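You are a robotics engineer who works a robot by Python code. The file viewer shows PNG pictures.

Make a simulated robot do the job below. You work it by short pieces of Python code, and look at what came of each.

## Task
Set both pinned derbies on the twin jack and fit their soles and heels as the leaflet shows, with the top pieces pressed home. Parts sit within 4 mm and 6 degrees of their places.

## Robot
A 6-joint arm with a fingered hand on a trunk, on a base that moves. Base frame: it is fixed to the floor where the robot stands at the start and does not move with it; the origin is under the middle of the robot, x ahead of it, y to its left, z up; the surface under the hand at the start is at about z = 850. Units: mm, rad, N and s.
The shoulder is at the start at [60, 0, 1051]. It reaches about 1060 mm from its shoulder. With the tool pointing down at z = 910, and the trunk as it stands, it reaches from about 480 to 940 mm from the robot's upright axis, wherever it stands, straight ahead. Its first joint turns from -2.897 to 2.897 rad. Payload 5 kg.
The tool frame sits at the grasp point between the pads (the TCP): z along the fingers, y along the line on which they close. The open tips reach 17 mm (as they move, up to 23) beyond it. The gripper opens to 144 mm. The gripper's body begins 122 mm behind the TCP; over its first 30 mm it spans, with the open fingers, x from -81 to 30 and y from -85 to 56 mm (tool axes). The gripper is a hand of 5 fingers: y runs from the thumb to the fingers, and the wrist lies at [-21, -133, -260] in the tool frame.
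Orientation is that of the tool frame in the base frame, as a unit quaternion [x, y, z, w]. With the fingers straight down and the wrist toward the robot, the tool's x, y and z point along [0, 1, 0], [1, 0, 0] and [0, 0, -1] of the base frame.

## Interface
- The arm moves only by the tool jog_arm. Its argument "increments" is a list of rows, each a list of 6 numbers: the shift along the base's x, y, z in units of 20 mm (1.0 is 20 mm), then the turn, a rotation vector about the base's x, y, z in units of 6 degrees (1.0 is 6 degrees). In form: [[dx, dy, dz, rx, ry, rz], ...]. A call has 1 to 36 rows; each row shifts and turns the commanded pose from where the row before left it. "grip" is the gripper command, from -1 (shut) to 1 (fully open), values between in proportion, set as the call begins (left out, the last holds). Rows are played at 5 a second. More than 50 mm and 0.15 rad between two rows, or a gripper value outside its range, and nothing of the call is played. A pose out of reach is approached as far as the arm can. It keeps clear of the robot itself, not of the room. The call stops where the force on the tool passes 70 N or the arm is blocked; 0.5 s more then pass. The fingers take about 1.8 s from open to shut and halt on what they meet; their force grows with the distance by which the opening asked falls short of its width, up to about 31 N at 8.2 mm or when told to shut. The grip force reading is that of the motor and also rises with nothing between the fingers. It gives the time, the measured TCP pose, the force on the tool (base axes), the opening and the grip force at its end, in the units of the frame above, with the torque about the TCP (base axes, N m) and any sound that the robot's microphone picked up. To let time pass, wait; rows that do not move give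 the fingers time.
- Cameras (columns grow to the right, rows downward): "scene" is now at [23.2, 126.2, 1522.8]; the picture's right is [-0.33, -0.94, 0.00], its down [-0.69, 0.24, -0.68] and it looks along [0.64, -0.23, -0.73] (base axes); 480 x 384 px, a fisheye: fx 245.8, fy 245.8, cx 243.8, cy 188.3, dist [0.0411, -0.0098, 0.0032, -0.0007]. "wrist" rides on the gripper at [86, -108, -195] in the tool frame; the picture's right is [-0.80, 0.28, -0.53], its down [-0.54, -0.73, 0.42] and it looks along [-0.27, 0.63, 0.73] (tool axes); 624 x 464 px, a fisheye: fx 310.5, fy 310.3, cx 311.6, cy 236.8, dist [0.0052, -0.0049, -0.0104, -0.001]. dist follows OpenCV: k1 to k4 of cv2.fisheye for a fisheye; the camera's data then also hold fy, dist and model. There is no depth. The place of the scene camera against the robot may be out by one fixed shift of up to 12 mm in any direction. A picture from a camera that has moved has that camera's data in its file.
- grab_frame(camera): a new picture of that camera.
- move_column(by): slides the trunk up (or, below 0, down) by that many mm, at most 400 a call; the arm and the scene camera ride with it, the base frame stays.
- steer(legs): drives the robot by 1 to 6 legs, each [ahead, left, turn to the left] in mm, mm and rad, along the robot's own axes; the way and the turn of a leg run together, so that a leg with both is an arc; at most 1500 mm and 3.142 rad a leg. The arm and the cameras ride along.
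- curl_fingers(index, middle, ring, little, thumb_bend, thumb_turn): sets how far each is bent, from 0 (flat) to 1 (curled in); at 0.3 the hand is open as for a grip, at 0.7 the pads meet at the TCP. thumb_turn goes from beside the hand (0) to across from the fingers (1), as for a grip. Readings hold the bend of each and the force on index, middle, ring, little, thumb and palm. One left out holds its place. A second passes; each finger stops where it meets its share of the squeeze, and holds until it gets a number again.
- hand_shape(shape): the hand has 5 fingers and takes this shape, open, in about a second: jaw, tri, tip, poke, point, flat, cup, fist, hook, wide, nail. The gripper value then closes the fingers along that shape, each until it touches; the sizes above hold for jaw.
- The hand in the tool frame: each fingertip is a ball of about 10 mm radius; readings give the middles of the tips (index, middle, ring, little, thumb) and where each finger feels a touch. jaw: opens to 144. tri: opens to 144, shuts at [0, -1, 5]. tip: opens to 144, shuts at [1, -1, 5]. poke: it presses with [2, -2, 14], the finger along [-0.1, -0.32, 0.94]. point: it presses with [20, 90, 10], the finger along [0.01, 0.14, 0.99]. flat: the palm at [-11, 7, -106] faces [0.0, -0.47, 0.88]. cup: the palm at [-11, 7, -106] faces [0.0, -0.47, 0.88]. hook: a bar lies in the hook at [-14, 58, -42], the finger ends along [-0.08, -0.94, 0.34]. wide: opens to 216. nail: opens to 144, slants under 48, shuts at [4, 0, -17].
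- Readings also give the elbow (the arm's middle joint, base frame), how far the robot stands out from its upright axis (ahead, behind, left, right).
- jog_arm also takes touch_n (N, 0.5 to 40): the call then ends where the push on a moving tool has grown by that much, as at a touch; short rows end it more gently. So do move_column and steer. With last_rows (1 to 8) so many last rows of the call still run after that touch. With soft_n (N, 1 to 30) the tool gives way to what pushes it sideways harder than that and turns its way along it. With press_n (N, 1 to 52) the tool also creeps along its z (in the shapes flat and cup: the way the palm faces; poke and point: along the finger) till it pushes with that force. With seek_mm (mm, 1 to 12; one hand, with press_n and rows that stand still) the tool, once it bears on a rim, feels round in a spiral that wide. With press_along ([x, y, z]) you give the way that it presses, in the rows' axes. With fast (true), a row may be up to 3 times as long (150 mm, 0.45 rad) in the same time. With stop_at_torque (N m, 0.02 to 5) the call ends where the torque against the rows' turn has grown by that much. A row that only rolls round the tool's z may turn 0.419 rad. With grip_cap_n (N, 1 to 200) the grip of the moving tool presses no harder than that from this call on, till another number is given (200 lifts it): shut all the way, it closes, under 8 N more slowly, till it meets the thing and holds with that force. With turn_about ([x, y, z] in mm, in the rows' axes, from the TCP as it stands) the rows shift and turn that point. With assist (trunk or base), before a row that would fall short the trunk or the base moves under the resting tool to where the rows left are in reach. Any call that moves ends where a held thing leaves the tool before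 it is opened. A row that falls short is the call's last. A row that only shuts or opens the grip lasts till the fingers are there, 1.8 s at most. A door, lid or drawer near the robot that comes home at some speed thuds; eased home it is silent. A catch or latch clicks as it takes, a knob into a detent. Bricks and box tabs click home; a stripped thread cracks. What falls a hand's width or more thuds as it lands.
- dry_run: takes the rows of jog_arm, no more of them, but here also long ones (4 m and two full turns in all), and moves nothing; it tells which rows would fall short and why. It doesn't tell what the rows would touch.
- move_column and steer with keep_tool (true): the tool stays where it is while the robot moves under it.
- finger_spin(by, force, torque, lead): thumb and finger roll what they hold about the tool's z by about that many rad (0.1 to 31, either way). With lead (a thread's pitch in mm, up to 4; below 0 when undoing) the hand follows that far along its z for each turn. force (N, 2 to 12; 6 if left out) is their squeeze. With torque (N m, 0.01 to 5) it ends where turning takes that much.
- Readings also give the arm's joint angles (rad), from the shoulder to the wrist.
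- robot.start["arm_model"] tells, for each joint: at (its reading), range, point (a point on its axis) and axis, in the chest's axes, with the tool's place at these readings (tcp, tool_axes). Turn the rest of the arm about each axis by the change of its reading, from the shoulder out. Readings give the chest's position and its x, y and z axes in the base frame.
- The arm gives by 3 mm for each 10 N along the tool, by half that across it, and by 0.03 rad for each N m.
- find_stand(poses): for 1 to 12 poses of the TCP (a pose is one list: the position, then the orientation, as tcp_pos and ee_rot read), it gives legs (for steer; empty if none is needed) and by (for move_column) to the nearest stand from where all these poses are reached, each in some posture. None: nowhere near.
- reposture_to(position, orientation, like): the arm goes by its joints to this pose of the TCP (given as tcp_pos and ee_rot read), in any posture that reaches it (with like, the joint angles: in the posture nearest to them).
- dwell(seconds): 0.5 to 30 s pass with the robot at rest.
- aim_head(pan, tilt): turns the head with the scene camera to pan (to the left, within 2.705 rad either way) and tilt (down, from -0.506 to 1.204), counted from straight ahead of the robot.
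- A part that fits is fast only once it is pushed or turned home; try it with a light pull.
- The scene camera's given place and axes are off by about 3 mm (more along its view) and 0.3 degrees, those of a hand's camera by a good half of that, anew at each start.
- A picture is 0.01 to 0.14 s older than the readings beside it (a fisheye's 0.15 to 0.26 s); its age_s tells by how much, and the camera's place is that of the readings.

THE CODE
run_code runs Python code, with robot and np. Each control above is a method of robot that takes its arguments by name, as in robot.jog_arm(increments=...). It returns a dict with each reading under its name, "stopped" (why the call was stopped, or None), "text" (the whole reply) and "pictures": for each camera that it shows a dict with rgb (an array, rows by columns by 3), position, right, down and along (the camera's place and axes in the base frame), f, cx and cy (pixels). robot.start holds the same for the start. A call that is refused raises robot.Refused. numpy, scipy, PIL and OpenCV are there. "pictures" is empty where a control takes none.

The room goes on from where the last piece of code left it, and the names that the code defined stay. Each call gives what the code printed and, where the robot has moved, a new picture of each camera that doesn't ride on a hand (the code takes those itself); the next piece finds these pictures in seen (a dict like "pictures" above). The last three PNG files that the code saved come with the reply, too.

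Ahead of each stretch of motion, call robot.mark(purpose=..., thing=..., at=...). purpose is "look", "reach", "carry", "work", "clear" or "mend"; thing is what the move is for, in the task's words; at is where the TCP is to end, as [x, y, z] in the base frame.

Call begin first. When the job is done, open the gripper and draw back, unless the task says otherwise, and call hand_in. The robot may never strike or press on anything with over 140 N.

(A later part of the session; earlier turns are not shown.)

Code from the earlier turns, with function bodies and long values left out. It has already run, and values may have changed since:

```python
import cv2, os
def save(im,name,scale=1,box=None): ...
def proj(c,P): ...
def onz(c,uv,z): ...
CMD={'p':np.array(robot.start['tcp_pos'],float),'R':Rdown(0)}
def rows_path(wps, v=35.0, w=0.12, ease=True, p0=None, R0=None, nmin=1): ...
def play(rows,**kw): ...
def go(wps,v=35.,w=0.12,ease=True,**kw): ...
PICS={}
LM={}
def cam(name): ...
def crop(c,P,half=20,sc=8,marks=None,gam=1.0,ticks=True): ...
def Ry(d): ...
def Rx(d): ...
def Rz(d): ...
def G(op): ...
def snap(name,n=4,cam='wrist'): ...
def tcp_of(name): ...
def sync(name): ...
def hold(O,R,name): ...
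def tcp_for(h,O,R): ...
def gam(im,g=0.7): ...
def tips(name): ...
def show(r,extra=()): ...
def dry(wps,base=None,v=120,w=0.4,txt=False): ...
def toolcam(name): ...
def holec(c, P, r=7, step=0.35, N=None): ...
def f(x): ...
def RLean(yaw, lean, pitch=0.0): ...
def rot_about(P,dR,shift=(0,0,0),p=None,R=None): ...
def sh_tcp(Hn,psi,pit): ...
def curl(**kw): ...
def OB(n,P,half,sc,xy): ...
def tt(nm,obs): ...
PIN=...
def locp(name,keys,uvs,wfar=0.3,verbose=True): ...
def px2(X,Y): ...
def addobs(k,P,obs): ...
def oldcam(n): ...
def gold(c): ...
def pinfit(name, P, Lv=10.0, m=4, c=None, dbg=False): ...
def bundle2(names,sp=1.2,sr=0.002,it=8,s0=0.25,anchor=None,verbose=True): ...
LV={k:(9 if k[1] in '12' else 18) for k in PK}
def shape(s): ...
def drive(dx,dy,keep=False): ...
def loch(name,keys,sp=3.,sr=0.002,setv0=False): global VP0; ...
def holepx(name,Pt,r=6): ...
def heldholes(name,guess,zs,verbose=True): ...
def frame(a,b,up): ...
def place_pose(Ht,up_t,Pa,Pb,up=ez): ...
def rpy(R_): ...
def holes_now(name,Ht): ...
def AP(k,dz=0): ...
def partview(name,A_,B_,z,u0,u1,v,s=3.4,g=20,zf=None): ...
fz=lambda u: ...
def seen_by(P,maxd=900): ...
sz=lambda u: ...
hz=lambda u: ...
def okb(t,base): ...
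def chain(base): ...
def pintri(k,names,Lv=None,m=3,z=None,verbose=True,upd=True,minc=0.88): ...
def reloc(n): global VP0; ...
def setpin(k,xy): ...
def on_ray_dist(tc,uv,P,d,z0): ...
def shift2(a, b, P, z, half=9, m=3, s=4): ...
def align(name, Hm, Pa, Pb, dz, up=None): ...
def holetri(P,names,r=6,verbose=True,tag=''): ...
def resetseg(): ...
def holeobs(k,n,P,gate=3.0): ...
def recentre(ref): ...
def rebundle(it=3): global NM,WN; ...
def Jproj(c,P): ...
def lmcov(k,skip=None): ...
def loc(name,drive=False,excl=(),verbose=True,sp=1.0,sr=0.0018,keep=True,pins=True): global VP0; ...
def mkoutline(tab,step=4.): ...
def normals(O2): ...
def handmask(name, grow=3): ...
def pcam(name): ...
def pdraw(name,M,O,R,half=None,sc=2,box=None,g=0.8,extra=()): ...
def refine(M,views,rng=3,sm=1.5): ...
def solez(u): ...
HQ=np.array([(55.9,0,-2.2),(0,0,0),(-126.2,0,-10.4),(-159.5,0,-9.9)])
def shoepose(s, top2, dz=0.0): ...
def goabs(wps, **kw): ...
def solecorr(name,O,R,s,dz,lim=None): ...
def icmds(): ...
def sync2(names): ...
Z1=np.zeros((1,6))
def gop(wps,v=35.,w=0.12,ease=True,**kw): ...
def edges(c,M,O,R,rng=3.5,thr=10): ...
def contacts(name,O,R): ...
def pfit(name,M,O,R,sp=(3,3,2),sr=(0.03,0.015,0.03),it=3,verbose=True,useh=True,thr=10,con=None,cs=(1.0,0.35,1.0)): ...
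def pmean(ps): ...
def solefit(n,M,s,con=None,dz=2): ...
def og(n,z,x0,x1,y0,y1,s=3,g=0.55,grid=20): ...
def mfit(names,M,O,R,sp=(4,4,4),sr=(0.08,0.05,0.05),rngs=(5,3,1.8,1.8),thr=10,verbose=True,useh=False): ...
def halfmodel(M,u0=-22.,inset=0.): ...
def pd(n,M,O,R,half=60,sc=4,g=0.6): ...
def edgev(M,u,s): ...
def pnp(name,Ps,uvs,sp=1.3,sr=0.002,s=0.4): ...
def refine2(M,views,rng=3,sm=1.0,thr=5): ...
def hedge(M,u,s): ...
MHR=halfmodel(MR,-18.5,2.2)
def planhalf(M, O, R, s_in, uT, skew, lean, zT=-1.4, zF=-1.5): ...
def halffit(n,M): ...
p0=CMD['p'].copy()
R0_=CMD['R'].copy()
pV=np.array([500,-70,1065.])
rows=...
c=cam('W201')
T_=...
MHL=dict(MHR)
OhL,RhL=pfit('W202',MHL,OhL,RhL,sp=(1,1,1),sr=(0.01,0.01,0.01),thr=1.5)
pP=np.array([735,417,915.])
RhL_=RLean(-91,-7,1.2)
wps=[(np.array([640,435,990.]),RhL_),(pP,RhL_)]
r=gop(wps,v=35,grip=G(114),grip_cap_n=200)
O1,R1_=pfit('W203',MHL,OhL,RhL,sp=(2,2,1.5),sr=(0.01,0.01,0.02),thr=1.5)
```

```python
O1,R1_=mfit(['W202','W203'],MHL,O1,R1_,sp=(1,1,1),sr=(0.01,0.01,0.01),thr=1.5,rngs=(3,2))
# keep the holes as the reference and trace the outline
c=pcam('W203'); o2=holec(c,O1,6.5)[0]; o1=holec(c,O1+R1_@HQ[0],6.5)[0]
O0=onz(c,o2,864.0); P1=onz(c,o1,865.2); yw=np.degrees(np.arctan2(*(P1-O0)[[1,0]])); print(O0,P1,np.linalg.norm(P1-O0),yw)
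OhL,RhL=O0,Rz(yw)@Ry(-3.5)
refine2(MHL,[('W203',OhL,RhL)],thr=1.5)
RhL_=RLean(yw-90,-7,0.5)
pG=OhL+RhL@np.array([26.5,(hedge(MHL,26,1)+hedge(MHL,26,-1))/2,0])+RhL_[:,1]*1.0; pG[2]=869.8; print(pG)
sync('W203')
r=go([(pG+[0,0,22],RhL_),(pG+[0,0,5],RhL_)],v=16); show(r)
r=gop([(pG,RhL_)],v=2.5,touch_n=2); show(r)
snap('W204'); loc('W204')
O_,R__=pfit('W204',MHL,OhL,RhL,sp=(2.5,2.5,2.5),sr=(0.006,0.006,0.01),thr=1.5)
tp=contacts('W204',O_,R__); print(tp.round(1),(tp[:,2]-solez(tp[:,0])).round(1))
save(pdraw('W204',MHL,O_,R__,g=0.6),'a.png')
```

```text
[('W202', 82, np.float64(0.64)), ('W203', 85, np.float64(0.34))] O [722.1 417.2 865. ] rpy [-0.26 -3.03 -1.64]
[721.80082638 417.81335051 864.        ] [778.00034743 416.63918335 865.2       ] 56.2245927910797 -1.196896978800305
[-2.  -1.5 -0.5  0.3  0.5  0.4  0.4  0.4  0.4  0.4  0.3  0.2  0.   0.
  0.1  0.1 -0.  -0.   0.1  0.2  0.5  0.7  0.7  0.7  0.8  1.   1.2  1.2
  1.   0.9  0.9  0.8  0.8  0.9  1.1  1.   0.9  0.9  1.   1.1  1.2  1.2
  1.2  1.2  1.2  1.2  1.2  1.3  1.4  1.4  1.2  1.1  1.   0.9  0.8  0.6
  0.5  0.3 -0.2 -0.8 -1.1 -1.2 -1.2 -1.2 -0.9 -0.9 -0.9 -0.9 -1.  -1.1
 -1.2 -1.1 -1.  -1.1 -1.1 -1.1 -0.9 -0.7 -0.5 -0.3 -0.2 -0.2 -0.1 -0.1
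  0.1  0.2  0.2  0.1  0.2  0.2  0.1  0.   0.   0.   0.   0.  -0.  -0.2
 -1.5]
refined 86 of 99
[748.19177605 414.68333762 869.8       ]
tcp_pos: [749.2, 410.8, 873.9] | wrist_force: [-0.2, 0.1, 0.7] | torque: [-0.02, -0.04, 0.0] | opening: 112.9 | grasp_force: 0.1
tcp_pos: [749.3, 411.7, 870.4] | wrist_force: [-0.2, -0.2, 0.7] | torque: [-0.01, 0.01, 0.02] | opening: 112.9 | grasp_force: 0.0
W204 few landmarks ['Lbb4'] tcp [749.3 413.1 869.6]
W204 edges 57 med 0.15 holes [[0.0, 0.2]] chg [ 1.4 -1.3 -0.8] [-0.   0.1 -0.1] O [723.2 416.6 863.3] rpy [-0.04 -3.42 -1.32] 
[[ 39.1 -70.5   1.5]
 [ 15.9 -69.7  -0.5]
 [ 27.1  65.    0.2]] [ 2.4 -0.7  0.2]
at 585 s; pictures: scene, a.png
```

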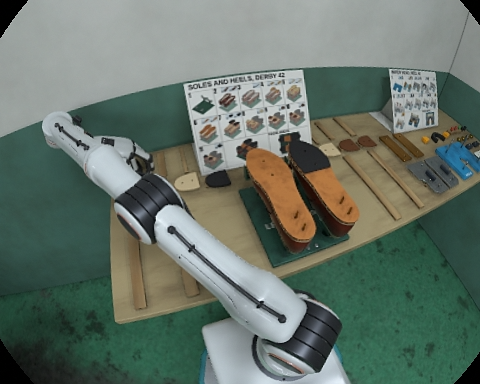

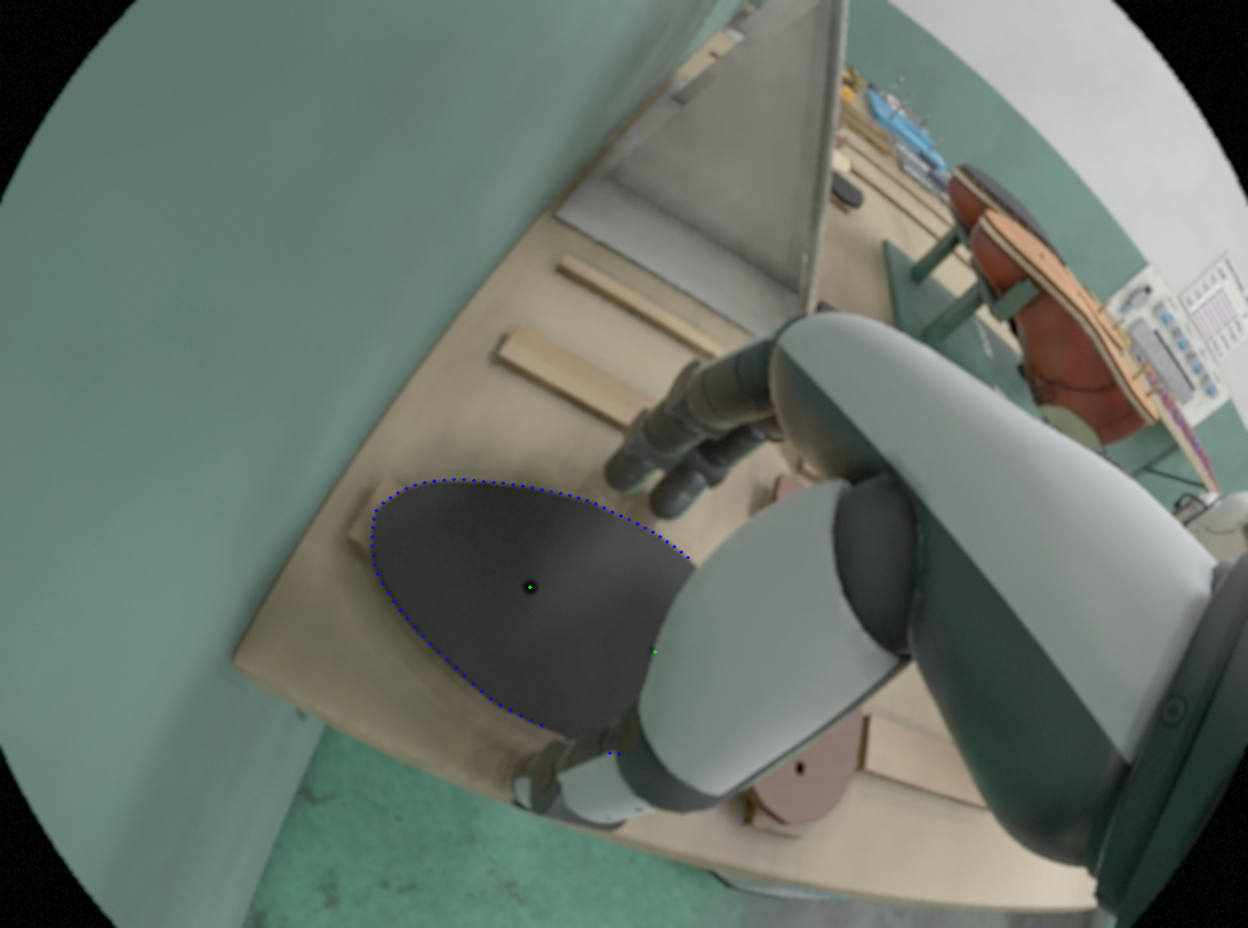

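```python
sync('W204'); pA,RA=rot_about(CMD['p']+[0,0,-5],Ry(1.5),(-0.8,0.8,-0.9))
r=gop([(pA,RA)],v=2); show(r)
r=play(np.zeros((4,6)),grip=G(78),grip_cap_n=7); show(r,['finger forces','touch','fingertips'])
snap('W205'); loc('W205')
Og,Rg=pfit('W205',MHL,O_,R__,sp=(3,3,2.5),sr=(0.02,0.01,0.03),thr=1.5)
tp=contacts('W205',Og,Rg); print(tp.round(1),(tp[:,2]-solez(tp[:,0])).round(1))
save(pdraw('W205',MHL,Og,Rg,g=0.6),'a.png')
```

```text
tcp_pos: [749.7, 413.6, 869.7] | wrist_force: [-0.3, 0.1, 0.3] | torque: [0.01, -0.02, -0.01] | opening: 112.9 | grasp_force: 0.1
tcp_pos: [749.5, 413.7, 869.2] | wrist_force: [0.1, -0.8, -1.1] | torque: [0.02, 0.01, 0.0] | opening: 89.7 | grasp_force: 7.1 | finger forces: [3.8, 3.2, 0.0, 0.0, 6.9, 0.0] | touch: [[11.4, 46.2, 4.9], [-13.0, 47.5, 5.3], None, None, [-0.5, -48.3, 4.3]] | fingertips: [[12.3, 54.0, 4.8], [-12.3, 56.0, 5.1], [-34.6, -8.5, -91.3], [-52.4, -7.9, -98.0], [-0.1, -57.9, 3.8]]
W205 few landmarks ['Lbb4'] tcp [749.5 414.1 868.3]
W205 edges 43 med 0.12 holes [[0.0, 0.1]] chg [-0.2 -0.9 -1. ] [-0.   0.2  0.1] O [723.1 415.7 862.5] rpy [-0.08 -3.23 -1.21] 
[[ 39.1 -55.1   0.6]
 [ 14.6 -57.   -0.7]
 [ 26.9  56.9  -0.2]] [ 1.5 -0.8 -0.2]
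at 588 s; pictures: scene, a.png
```

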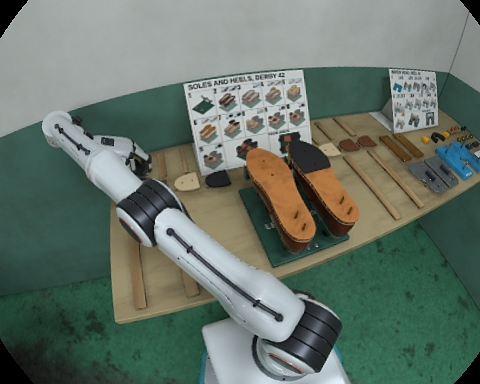

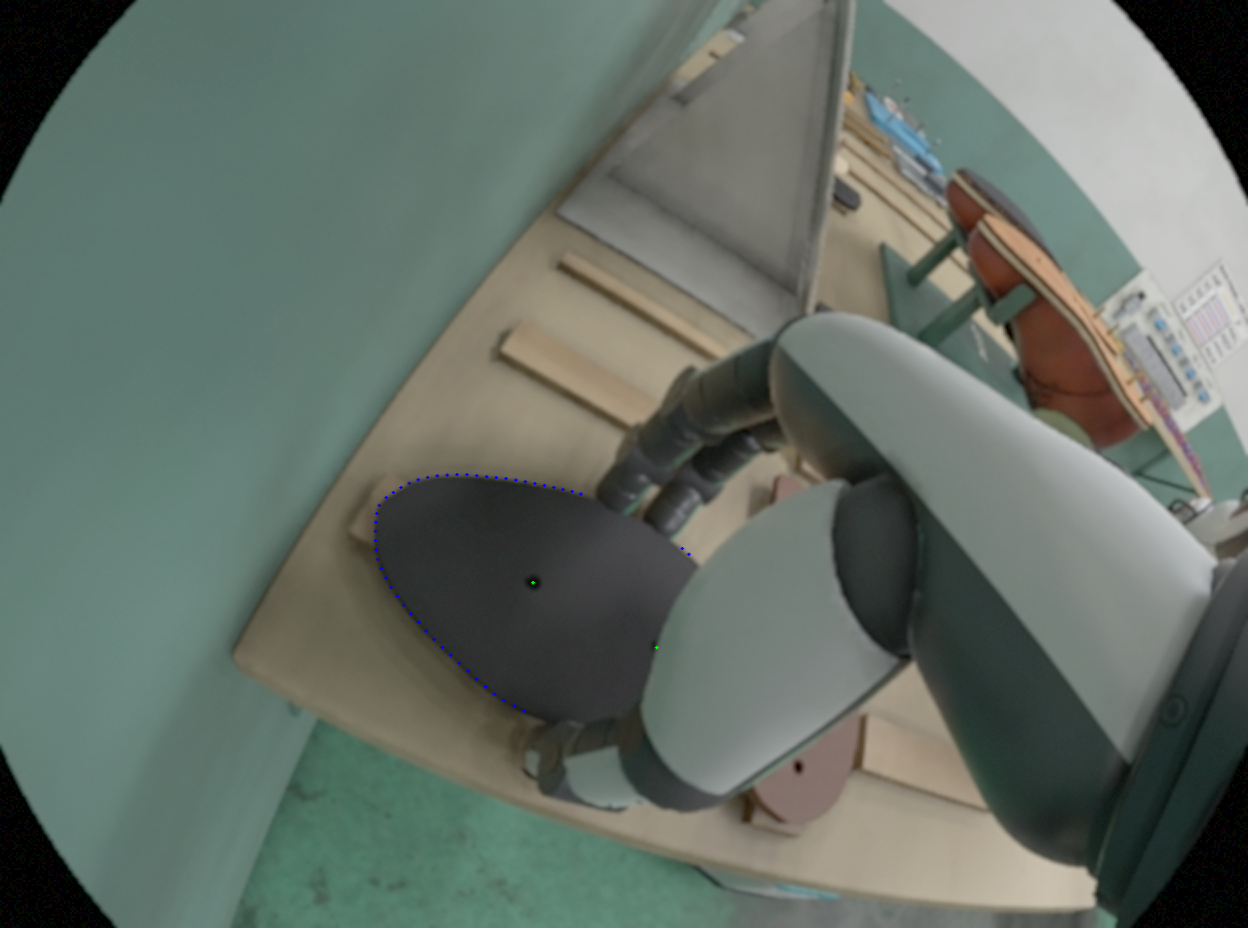

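```python
hS=hold(Og,Rg,'W205')
def vismask(name,M,O,R,grow=5):
    m=handmask(name,grow).astype(np.uint8); c=cam(name)
    if M is not None:
        u=proj(c,O+np.c_[M['out'],M['z'](M['out'][:,0])]@R.T); cv2.fillPoly(m,[u.astype(np.int32)],1); cv2.polylines(m,[u.astype(np.int32)],True,1,2*grow)
    return m.astype(bool)
def visible(name,m,p,R,Ps):
    u=proj(toolcam(name),(np.array(Ps,float)-p)@R)
    ok_=(u[:,0]>8)&(u[:,0]<616)&(u[:,1]>8)&(u[:,1]<456)
    return ok_&~m[np.clip(u[:,1],0,463).astype(int),np.clip(u[:,0],0,623).astype(int)]
m_=vismask('W205',MHL,Og,Rg)
Ot=np.array([457.3,25.3,1006.1]); Rt_=Rz(0.7)@Ry(-1.05); pT,RT=tcp_for(hS,Ot,Rt_); print(pT.round(1),rpy(RT))
Hs=[(457.3,25.4,1003),(513,26.2,1002)]
for z in (1048,1075):
  for x in (484,500,520,545):
    print(z,x,[(y,''.join('01'[int(v)] for v in visible('W205',m_,np.array([x,y,z]),RT,Hs))) for y in range(60,260,20)])
```

```text
[ 484.    24.6 1010.9] [  3.4   -0.65 -89.41]
1048 484 [(60, '00'), (80, '00'), (100, '00'), (120, '01'), (140, '01'), (160, '01'), (180, '01'), (200, '01'), (220, '01'), (240, '01')]
1048 500 [(60, '00'), (80, '00'), (100, '00'), (120, '00'), (140, '00'), (160, '01'), (180, '01'), (200, '01'), (220, '01'), (240, '01')]
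1048 520 [(60, '00'), (80, '00'), (100, '00'), (120, '00'), (140, '10'), (160, '00'), (180, '00'), (200, '00'), (220, '00'), (240, '01')]
1048 545 [(60, '00'), (80, '00'), (100, '00'), (120, '00'), (140, '00'), (160, '00'), (180, '10'), (200, '00'), (220, '00'), (240, '00')]
1075 484 [(60, '00'), (80, '00'), (100, '00'), (120, '00'), (140, '01'), (160, '01'), (180, '01'), (200, '01'), (220, '01'), (240, '01')]
1075 500 [(60, '00'), (80, '00'), (100, '00'), (120, '00'), (140, '01'), (160, '01'), (180, '01'), (200, '01'), (220, '01'), (240, '01')]
1075 520 [(60, '00'), (80, '00'), (100, '00'), (120, '00'), (140, '00'), (160, '00'), (180, '00'), (200, '00'), (220, '00'), (240, '01')]
1075 545 [(60, '00'), (80, '00'), (100, '00'), (120, '00'), (140, '00'), (160, '00'), (180, '10'), (200, '00'), (220, '00'), (240, '00')]
at 588 s; pictures: none, as the robot has not moved
```

```python
sync2(['W204','W205']); p0=CMD['p'].copy(); R0_=CMD['R'].copy()
robot.mark(purpose='carry',thing='half sole for the left derby',at=pT.round(0).tolist())
wps=[(p0+[-25,-8,60],R0_),(np.array([560,260,1015.]),RT),(np.array([486,130,1050.]),RT)]
print(dry([(p0+[-2,0,14],R0_)]+wps+[(pT+[0,0,25],RT),(pT,RT)]))
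rows=np.vstack([rows_path([(p0+[-2,0,14],R0_)],v=7,ease=False),rows_path(wps,v=28,p0=p0+[-2,0,14],R0=R0_),Z1]); print(len(rows))
r=play(rows); show(r,['finger forces','touch'])
snap('W206'); loc('W206',pins=False)
MHLs=dict(MHL); MHLs['holes']=[HQ[0]-[0,0,1.5],HQ[1]-[0,0,1.5]]
Oc,Rc=halffit('W206',MHLs)
c=cam('W206')
for k,P_ in (('L1',(513,26.2,1001.9)),('L2',(457.3,25.4,1003.1)),('R1',(511.5,-96.5,1004.5)),('R2',(456,-97.3,1005.7))):
    o=holec(c,np.array(P_),6.5)
    if o is not None: print(k,onz(c,o[0],P_[2]).round(1),round(float(o[1])),round(o[2],1))
```

```text
every row is in reach
22
tcp_pos: [485.9, 128.4, 1050.7] | wrist_force: [0.0, 0.1, 0.2] | torque: [0.03, -0.02, -0.01] | opening: 89.7 | grasp_force: 6.5 | finger forces: [3.8, 3.1, 0.0, 0.0, 6.9, 0.0] | touch: [[12.5, 46.2, 5.4], [-13.3, 47.2, 5.1], None, None, [-0.1, -48.4, 4.3]]
W206 58 pts, med 0.12 vp [1.1 0.4 0.7] sd [0.1 0.1 0.2] tcp [ 487.2  128.4 1051.6] rpy [  3.46  -0.53 -89.38] 
W206 edges 46 med 0.11 holes [[0.2, -0.1]] chg [-0.2 -0.3 -0.9] [-0.   0.3  0. ] O [ 460.4  128.8 1046.1] rpy [ 0.11 -0.82  0.75] 
holes [[516.3, 129.5, 1044.7], [460.4, 128.8, 1046.1]] balls [ 2.3 -0.1  0.6]
L1 [ 513.3   26.6 1001.9] 137 5.8
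R1 [ 511.9  -97.4 1004.5] 31 7.1
at 593 s; pictures: scene, a.png, b.png
```

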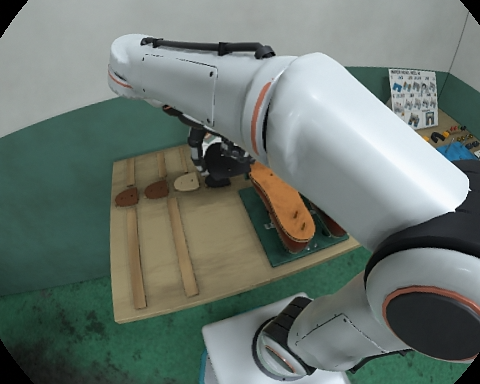

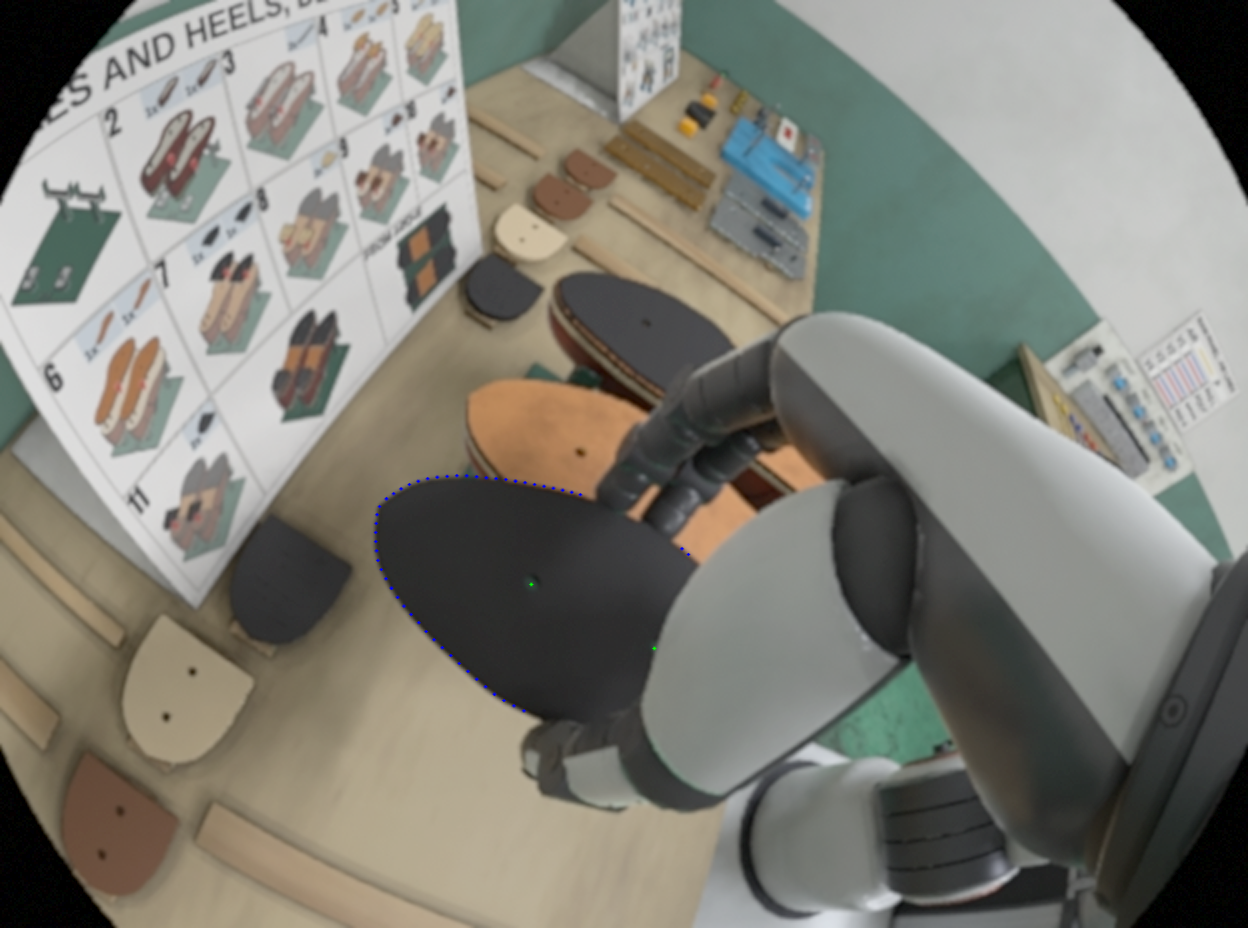

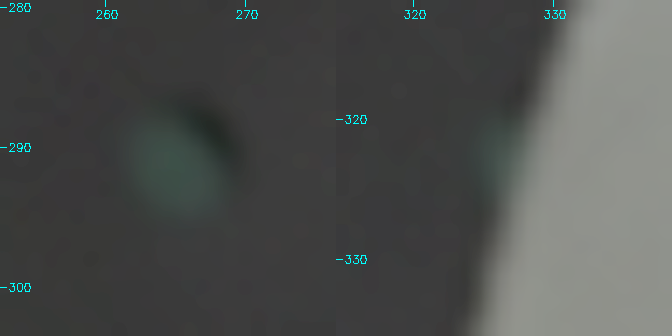

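```python
p_,R_=tcp_of('W206'); Oc,Rc=pmean([(Oc,Rc),(p_+R_@hS[0],R_@hS[1])]); hS=hold(Oc,Rc,'W206'); sync('W206')
OtL=np.array([456.8,25.8,1006.1]); RtL=Rz(0.7)@Ry(-0.9)
pH,RH=tcp_for(hS,OtL+[0,0,14],RtL); print(pH.round(1),rpy(RH))
r=gop([(pH+[0,14,16],RH),(pH+[0,0,7],RH),(pH,RH)],v=20); show(r,['finger forces'])
snap('W207'); loc('W207',pins=False)
Oc,Rc=halffit('W207',MHLs)
p_,R_=tcp_of('W207'); print((p_+R_@hS[0]+HQ[:2]@(R_@hS[1]).T).round(1))
c=cam('W207')
for k,P_ in (('R1',(511.5,-96.5,1004.5)),):
    o=holec(c,np.array(P_),6.5)
    if o is not None: print(k,onz(c,o[0],P_[2]).round(1),round(float(o[1])),round(o[2],1))
```

```text
[ 483.5   25.3 1025.2] [  3.4   -0.65 -89.42]
tcp_pos: [481.1, 24.2, 1023.4] | wrist_force: [0.3, 0.5, -1.1] | torque: [0.01, 0.01, 0.0] | opening: 89.7 | grasp_force: 6.6 | finger forces: [3.8, 3.1, 0.1, 0.0, 7.0, 0.0]
W207 46 pts, med 0.11 vp [-0.2  0.7  1.8] sd [0.1 0.1 0.2] tcp [ 482.1   25.1 1025. ] rpy [  3.6   -0.33 -89.33] Rc3[-0.9, -0.6]
W207 edges 30 med 0.1 holes [[-0.3, 0.9]] chg [-0.   0.1  0.7] [0.5 0.4 0.4] O [ 455.3   25.3 1020.8] rpy [ 0.84 -0.72  1.21] 
holes [[511.2, 26.6, 1019.3], [455.3, 25.3, 1020.8]] balls [ 1.7 -0.8 -1.1]
[[ 511.3   26.4 1018.7]
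 [ 455.4   25.6 1019.8]]
R1 [ 511.9  -96.2 1004.5] 39 6.5
at 595 s; pictures: scene, a.png, b.png
```

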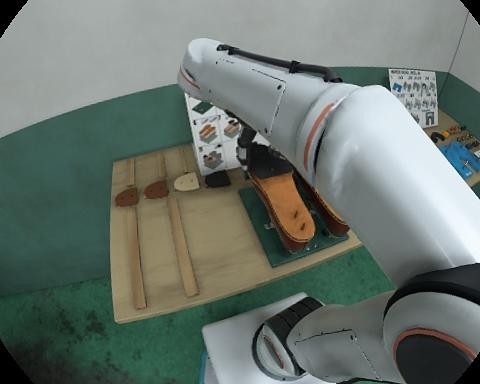

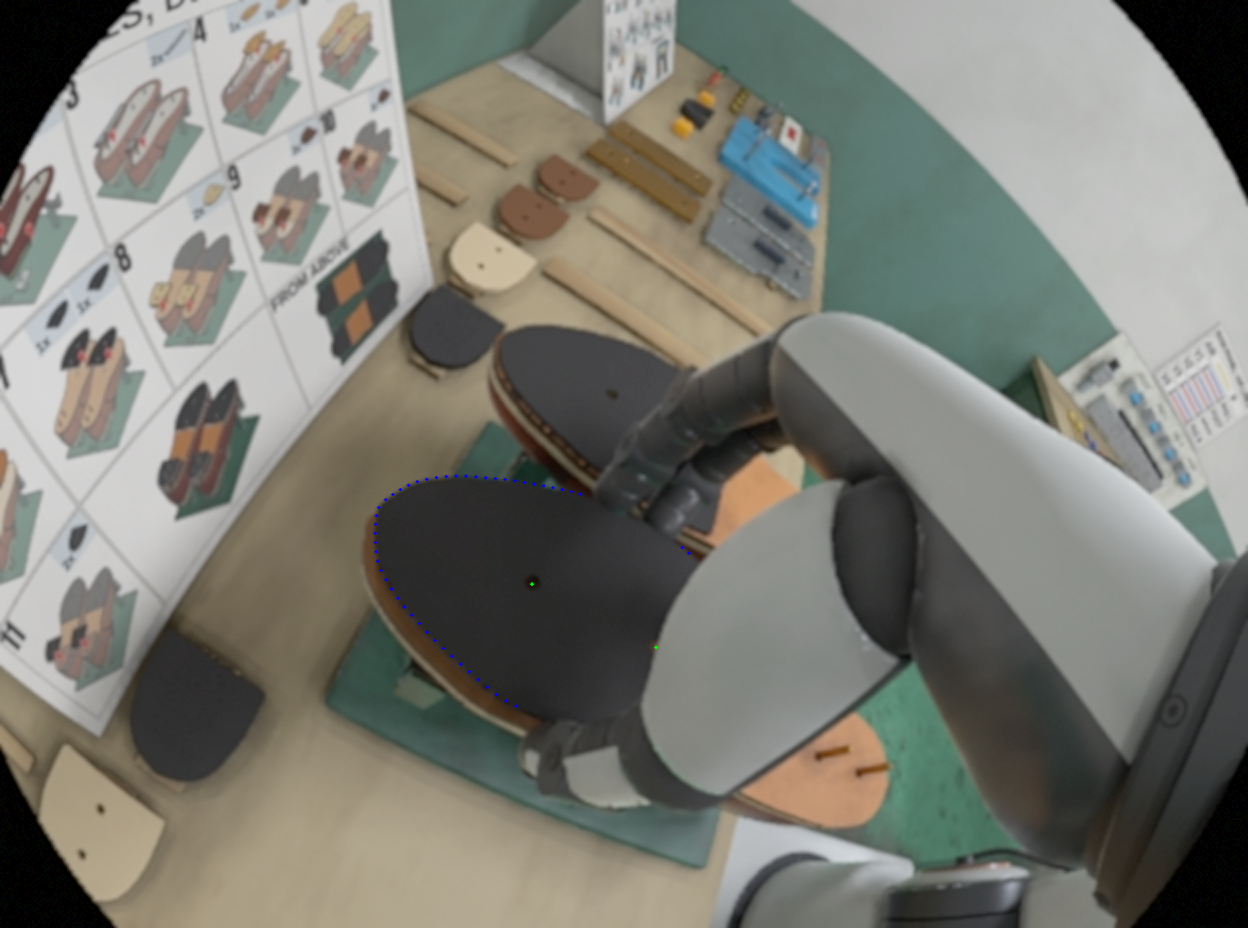

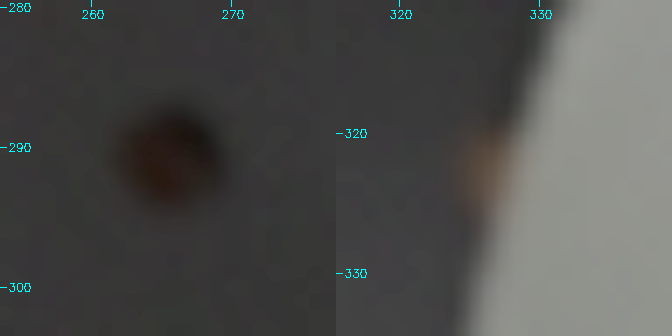

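```python
sync('W207'); p0=CMD['p'].copy(); R0_=CMD['R'].copy()
r=go([(p0+[1.4,0.5,-3],R0_),(p0+[1.4,0.5,-14],R0_)],v=2.5,ease=False,touch_n=2); show(r,['finger forces','touch','bend'])
snap('W208'); loc('W208',pins=False)
Oc,Rc=halffit('W208',MHLs)
p_,R_=tcp_of('W208'); print((p_+R_@hS[0]+HQ[:2]@(R_@hS[1]).T).round(1))
c=cam('W208')
for k,P_ in (('R1',(511.5,-96.5,1004.5)),):
    o=holec(c,np.array(P_),6.5)
    if o is not None: print(k,onz(c,o[0],P_[2]).round(1),round(float(o[1])),round(o[2],1))
```

```text
stopped: stopped in row 6: the force on the tool changed by as much as was asked; the commanded pose now lies on the row's line, as far along as the tool got | tcp_pos: [484.9, 26.1, 1013.9] | wrist_force: [0.4, -1.1, 1.1] | torque: [-0.08, 0.05, 0.02] | opening: 89.2 | grasp_force: 7.1 | finger forces: [3.8, 3.9, 0.0, 0.1, 6.3, 0.0] | touch: [[12.1, 46.2, 5.7], [-13.0, 49.0, 8.3], None, None, [-0.1, -48.3, 3.7]] | bend: [0.46, 0.45, 1.0, 1.0, 0.45, 0.99]
W208 45 pts, med 0.13 vp [-0.8  0.1 -0.2] sd [0.1 0.1 0.2] tcp [ 484.    25.4 1013.4] rpy [  3.65  -0.68 -89.3 ] Rc3[-0.6, -0.4]
W208 edges 41 med 0.16 holes [] chg [0.2 2.7 1. ] [-2.9  0.3 -0.1] O [ 457.4   28.7 1009.4] rpy [-2.9  -0.88  0.71] 
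holes [[513.4, 29.3, 1008.1], [457.4, 28.7, 1009.4]] balls [-1.8 -6.4  1.7]
[[ 513.2   26.7 1007.1]
 [ 457.3   25.9 1008.2]]
R1 [ 512.   -96.  1004.5] 42 6.3
at 597 s; pictures: scene, a.png, b.png
```

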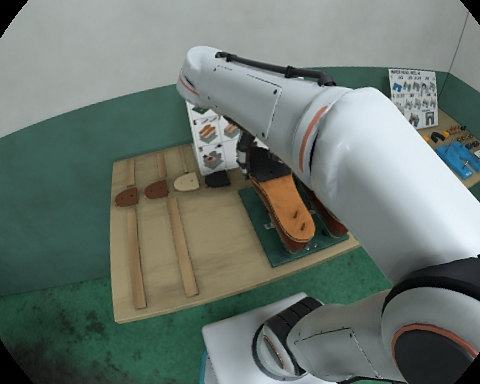

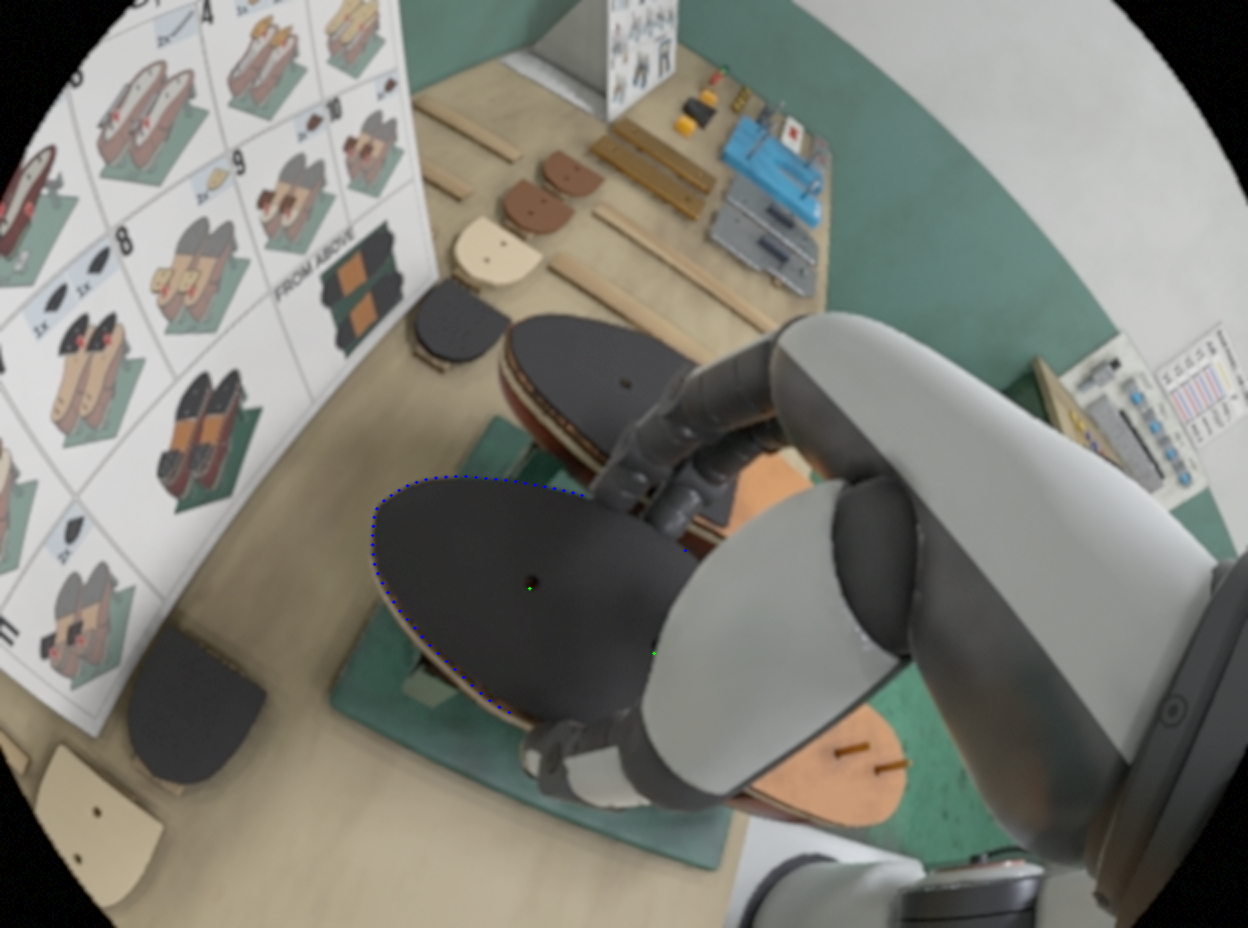

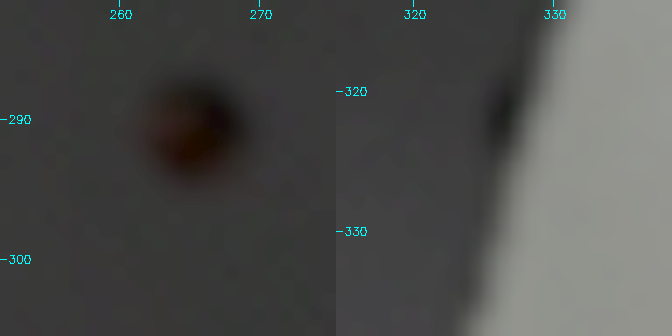

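```python
r=gop([(CMD['p']+[-0.5,0.2,-1.6],CMD['R'])],v=2); show(r,['finger forces','bend'])
b=r['bend']
robot.mark(purpose='clear',thing='half sole on the left derby',at=[484,30,1015])
r=curl(index=round(b[0]-0.022,3),middle=round(b[1]-0.02,3),thumb_bend=round(b[4]-0.04,3)); show(r,['finger forces','bend','fingertips'])
snap('W209'); loc('W209',pins=False)
c=cam('W209')
o=holec(c,np.array([512.8,26.5,1004.9]),6.5); print(onz(c,o[0],1004.9).round(1))
save(np.hstack([crop(c,np.array([512.8,26.5,1004.9]),half=12,sc=14,gam=0.6),crop(c,np.array([457,25.8,1006]),half=12,sc=14,gam=0.6)]),'b.png')
save(gam(cv2.resize(c['rgb'],None,fx=2,fy=2,interpolation=cv2.INTER_CUBIC),0.7),'a.png')
print(tips('W209').round(1))
for n in ['W207','W208','W209']:
    for k in ['L3','L4']:
        o=pinfit(n,LM['p'+k]['P'],LV[k],m=5)
        if o is not None: print(n,k,round(o[1],2),(onz(cam(n),o[0],LM['p'+k]['P'][2])).round(1))
```

```text
tcp_pos: [481.8, 24.6, 1013.3] | wrist_force: [0.9, -0.9, 0.4] | torque: [-0.09, 0.03, 0.06] | opening: 89.1 | grasp_force: 6.7 | finger forces: [3.8, 4.4, 0.0, 0.0, 6.3, 0.1] | bend: [0.46, 0.45, 1.0, 1.0, 0.45, 0.99]
tcp_pos: [481.6, 24.9, 1012.8] | wrist_force: [1.2, -0.6, 0.2] | torque: [0.0, 0.02, 0.04] | opening: 107.0 | grasp_force: 0.9 | finger forces: [0.1, 0.2, 0.0, 0.1, 0.0, 0.0] | bend: [0.43, 0.43, 1.0, 1.0, 0.42, 0.99] | fingertips: [[9.3, 58.2, 5.2], [-15.6, 59.5, 6.2], [-35.6, -5.9, -92.6], [-53.3, -7.9, -100.4], [-1.3, -63.0, 3.6]]
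W209 45 pts, med 0.14 vp [ 0.2 -0.  -0.6] sd [0.1 0.1 0.2] tcp [ 483.    25.3 1011.8] rpy [  3.68  -0.54 -89.34] Rc3[-0.8, -0.5]
[ 513.    27.1 1004.9]
[[ 493.2  -32.8 1007.8]
 [ 468.5  -34.4 1005.2]
 [ 441.4   31.6 1101.9]
 [ 423.2   33.4 1108.5]
 [ 481.2   88.3 1007.6]]
W207 L3 0.95 [ 329.9   23.1 1009.2]
W207 L4 0.95 [ 298.4   23.5 1010. ]
W208 L3 0.95 [ 330.    23.1 1009.2]
W208 L4 0.95 [ 297.8   23.1 1010. ]
W209 L3 0.96 [ 329.8   23.  1009.2]
W209 L4 0.96 [ 298.6   23.5 1010. ]
at 598 s; pictures: scene, b.png, a.png
```

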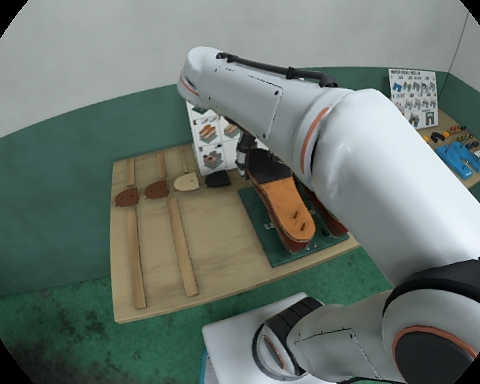

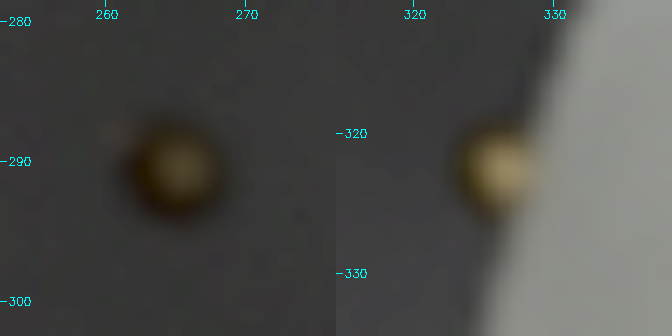

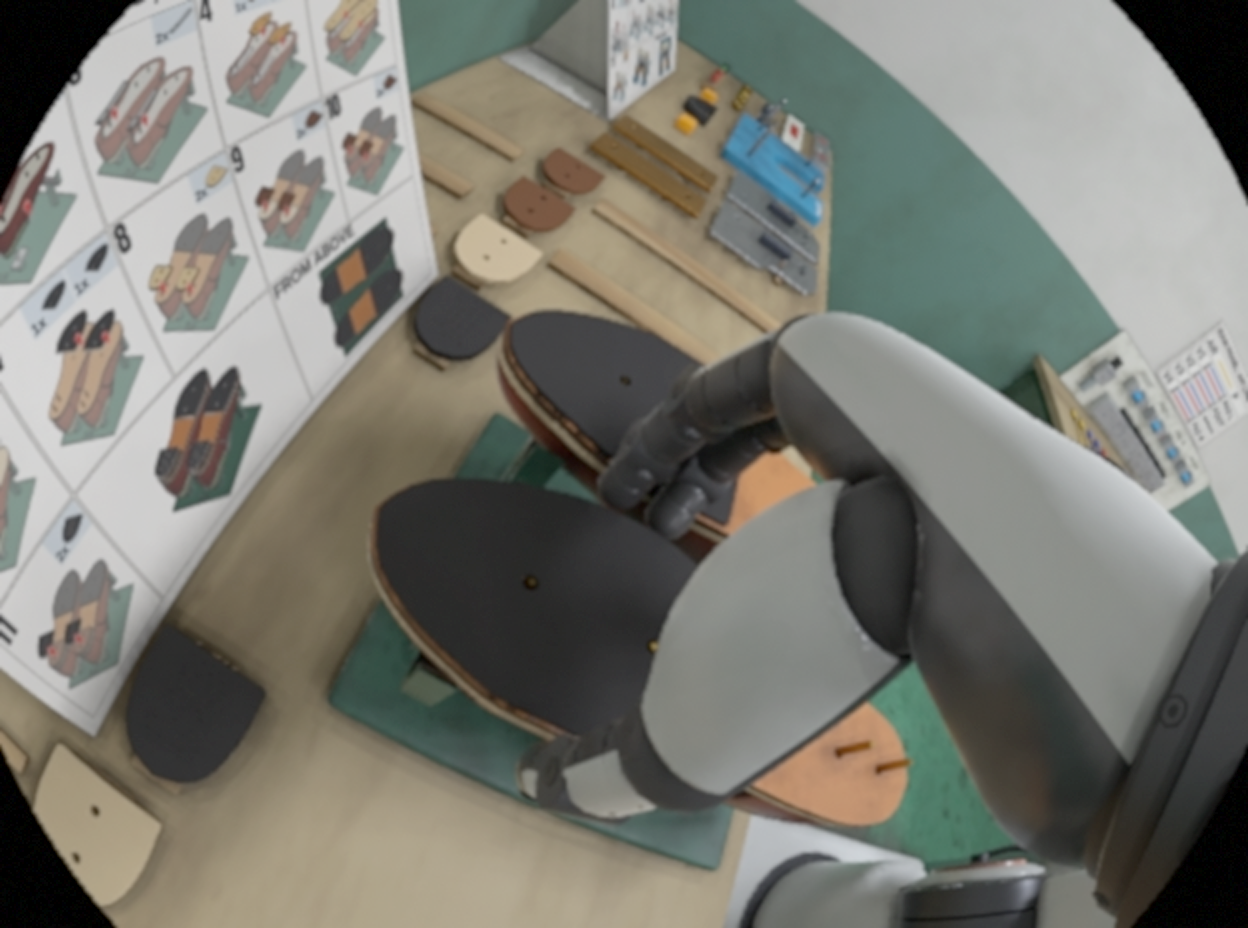

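```python
robot.mark(purpose='mend',thing='left derby, toe nudged back square on the jack',at=[483,18,1015])
sync('W209'); p0=CMD['p'].copy()
pA,RA=rot_about([481,27,1006.5],Rx(-10),(0,0,3.3))
Tt=pA+np.array(PICS['W209']['r']['fingertips'])@RA.T; print(Tt[[0,1,4]].round(1))
print(dry([(pA,RA)]))
r=go([(pA,RA)],v=6,w=0.05,ease=False); show(r,['finger forces'])
dy=Tt[4,1]-(74.5+9.8)+3.6; print(dy)
r=gop([(pA+[0,-dy,0],RA)],v=2,ease=False,touch_n=8); show(r,['finger forces','touch'])
snap('W210'); loc('W210',pins=False)
c=cam('W210')
o=holec(c,np.array([512.8,24,1004.9]),6.5); print(onz(c,o[0],1004.9).round(1))
o=holec(c,np.array([511.9,-96.2,1004.5]),6.5); print(None if o is None else onz(c,o[0],1004.5).round(1))
for k in ['L3','L4']:
    o=pinfit('W210',LM['p'+k]['P'],LV[k],m=5)
    if o is not None: print(k,round(o[1],2),(onz(c,o[0],LM['p'+k]['P'][2])).round(1))
save(gam(cv2.resize(c['rgb'],None,fx=2,fy=2,interpolation=cv2.INTER_CUBIC),0.7),'a.png')
print(tips('W210').round(1))
```

```text
[[ 493.2  -31.7 1021.5]
 [ 468.5  -33.7 1019.2]
 [ 481.2   87.5 1000.2]]
every row is in reach
tcp_pos: [482.9, 26.8, 1016.5] | wrist_force: [-0.3, -0.1, 0.1] | torque: [0.01, 0.01, -0.01] | opening: 106.9 | grasp_force: 0.0 | finger forces: [0.0, 0.0, 0.1, 0.0, 0.1, 0.0]
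6.806238375125963
tcp_pos: [482.1, 20.3, 1015.9] | wrist_force: [-0.6, 0.7, -0.1] | torque: [0.06, 0.0, -0.01] | opening: 106.8 | grasp_force: 0.3 | finger forces: [0.0, 0.0, 0.0, 0.0, 1.4, 0.0] | touch: [None, None, None, None, [-0.5, -53.2, 7.3]]
W210 40 pts, med 0.14 vp [-0.2 -0.3  0.1] sd [0.1 0.1 0.2] tcp [ 483.3   19.9 1015.5] rpy [  3.66 -10.48 -89.35] Rc3[-1.0, -0.5]
[ 513.    22.5 1004.9]
[ 511.9  -96.2 1004.5]
L3 0.95 [ 329.6   22.1 1009.2]
L4 0.96 [ 297.8   22.7 1010. ]
[[ 493.2  -37.8 1022.1]
 [ 468.7  -39.1 1019.8]
 [ 441.7   41.6 1103.1]
 [ 424.8   45.  1109.4]
 [ 482.3   81.2  999.2]]
at 602 s; pictures: scene, a.png
```

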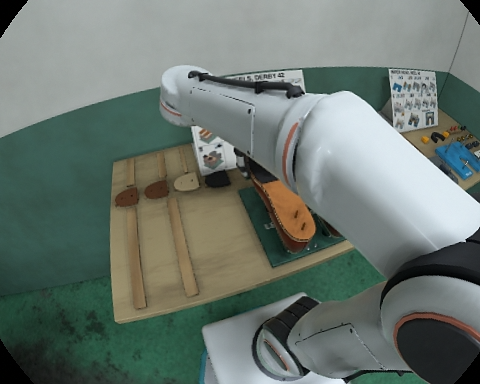

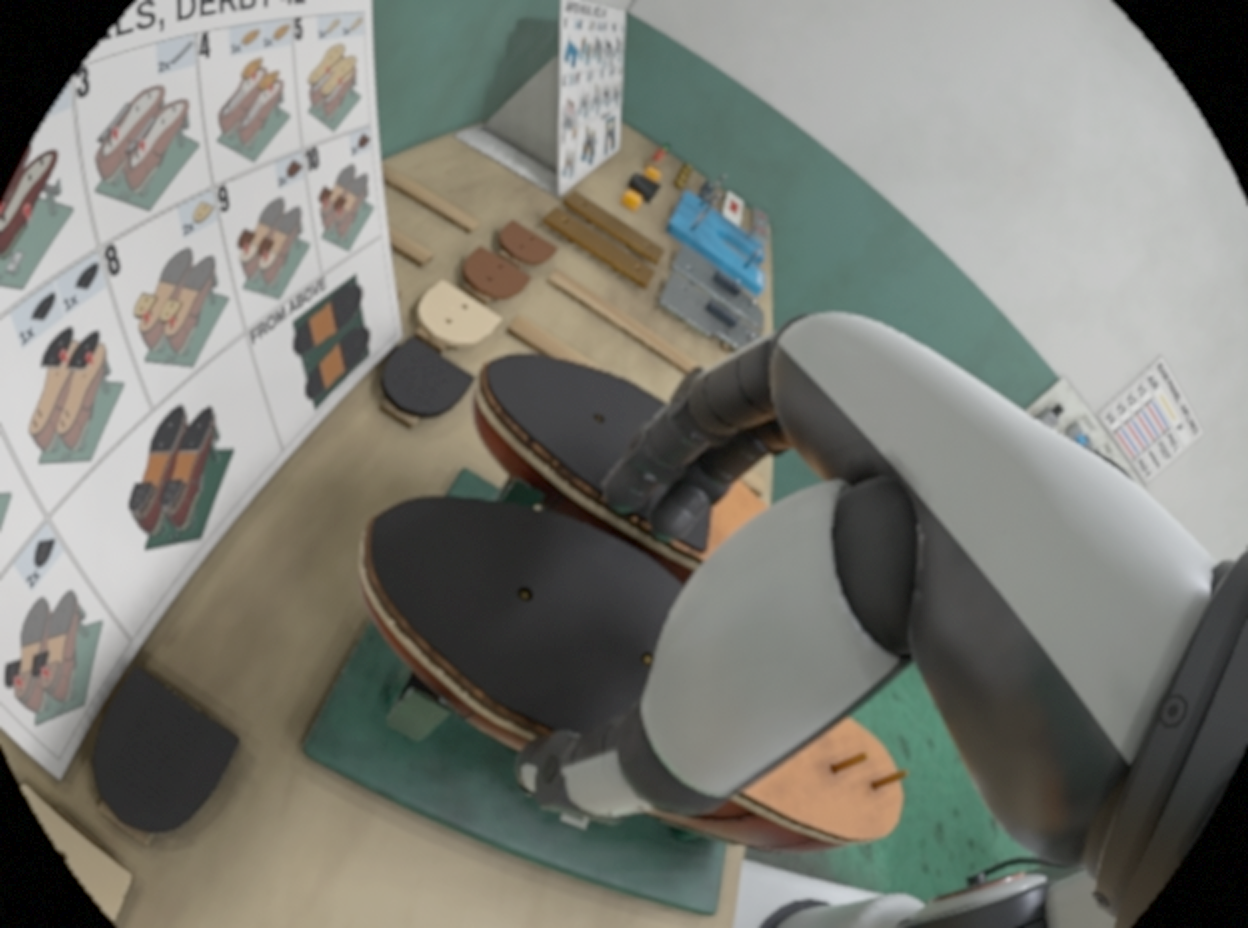

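```python
LP={'Lc':(643,223.5),'Lb':(643,323.8),'Lbb':(643,424.2),'Rc':(642.5,-306),'Rb':(643,-405.6),'Rbb':(643,-505.5),'Lt':(620,135),'Rt':(620,-195)}
for k,(x,y) in LP.items(): print(k,seen_by([[x-40,y-40,864],[x+40,y-40,864],[x-40,y+45,864],[x+40,y+45,864]]))
save(np.hstack([og('W202',864.5,585,700,y-55,y+60,s=3.4,g=0.7,grid=10) for y in (424,324,223,135)]),'a.png')
save(np.hstack([og(n,864.5,585,700,y-55,y+60,s=3.4,g=0.7,grid=10) for n,y in (('W201',-195),('W201',-306),('W197',-405),('W197',-505))]),'b.png')
```

```text
Lc [(228, 'W97'), (229, 'W96'), (234, 'W98'), (257, 'W95'), (380, 'W67'), (385, 'W122')]
Lb [(256, 'W68'), (381, 'W67'), (498, 'W94'), (528, 'W202'), (764, 'W61'), (780, 'W66')]
Lbb [(424, 'W67'), (458, 'W202'), (884, 'W61'), (891, 'W66'), (945, 'W62'), (980, 'W63')]
Rc [(233, 'W28'), (235, 'W27'), (236, 'W25'), (236, 'W26'), (246, 'W46'), (247, 'W45')]
Rb [(181, 'W28'), (181, 'W46'), (183, 'W26'), (183, 'W27'), (183, 'W45'), (185, 'W25')]
Rbb [(612, 'W10'), (745, 'W197'), (833, 'W139'), (836, 'W135'), (836, 'W136'), (836, 'W137')]
Lt [(270, 'W4'), (270, 'W5'), (285, 'W97'), (286, 'W96'), (289, 'W98'), (298, 'W100')]
Rt [(217, 'W40'), (225, 'W38'), (225, 'W39'), (268, 'W42'), (270, 'W41'), (302, 'W16')]
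at 602 s; pictures: a.png, b.png
```

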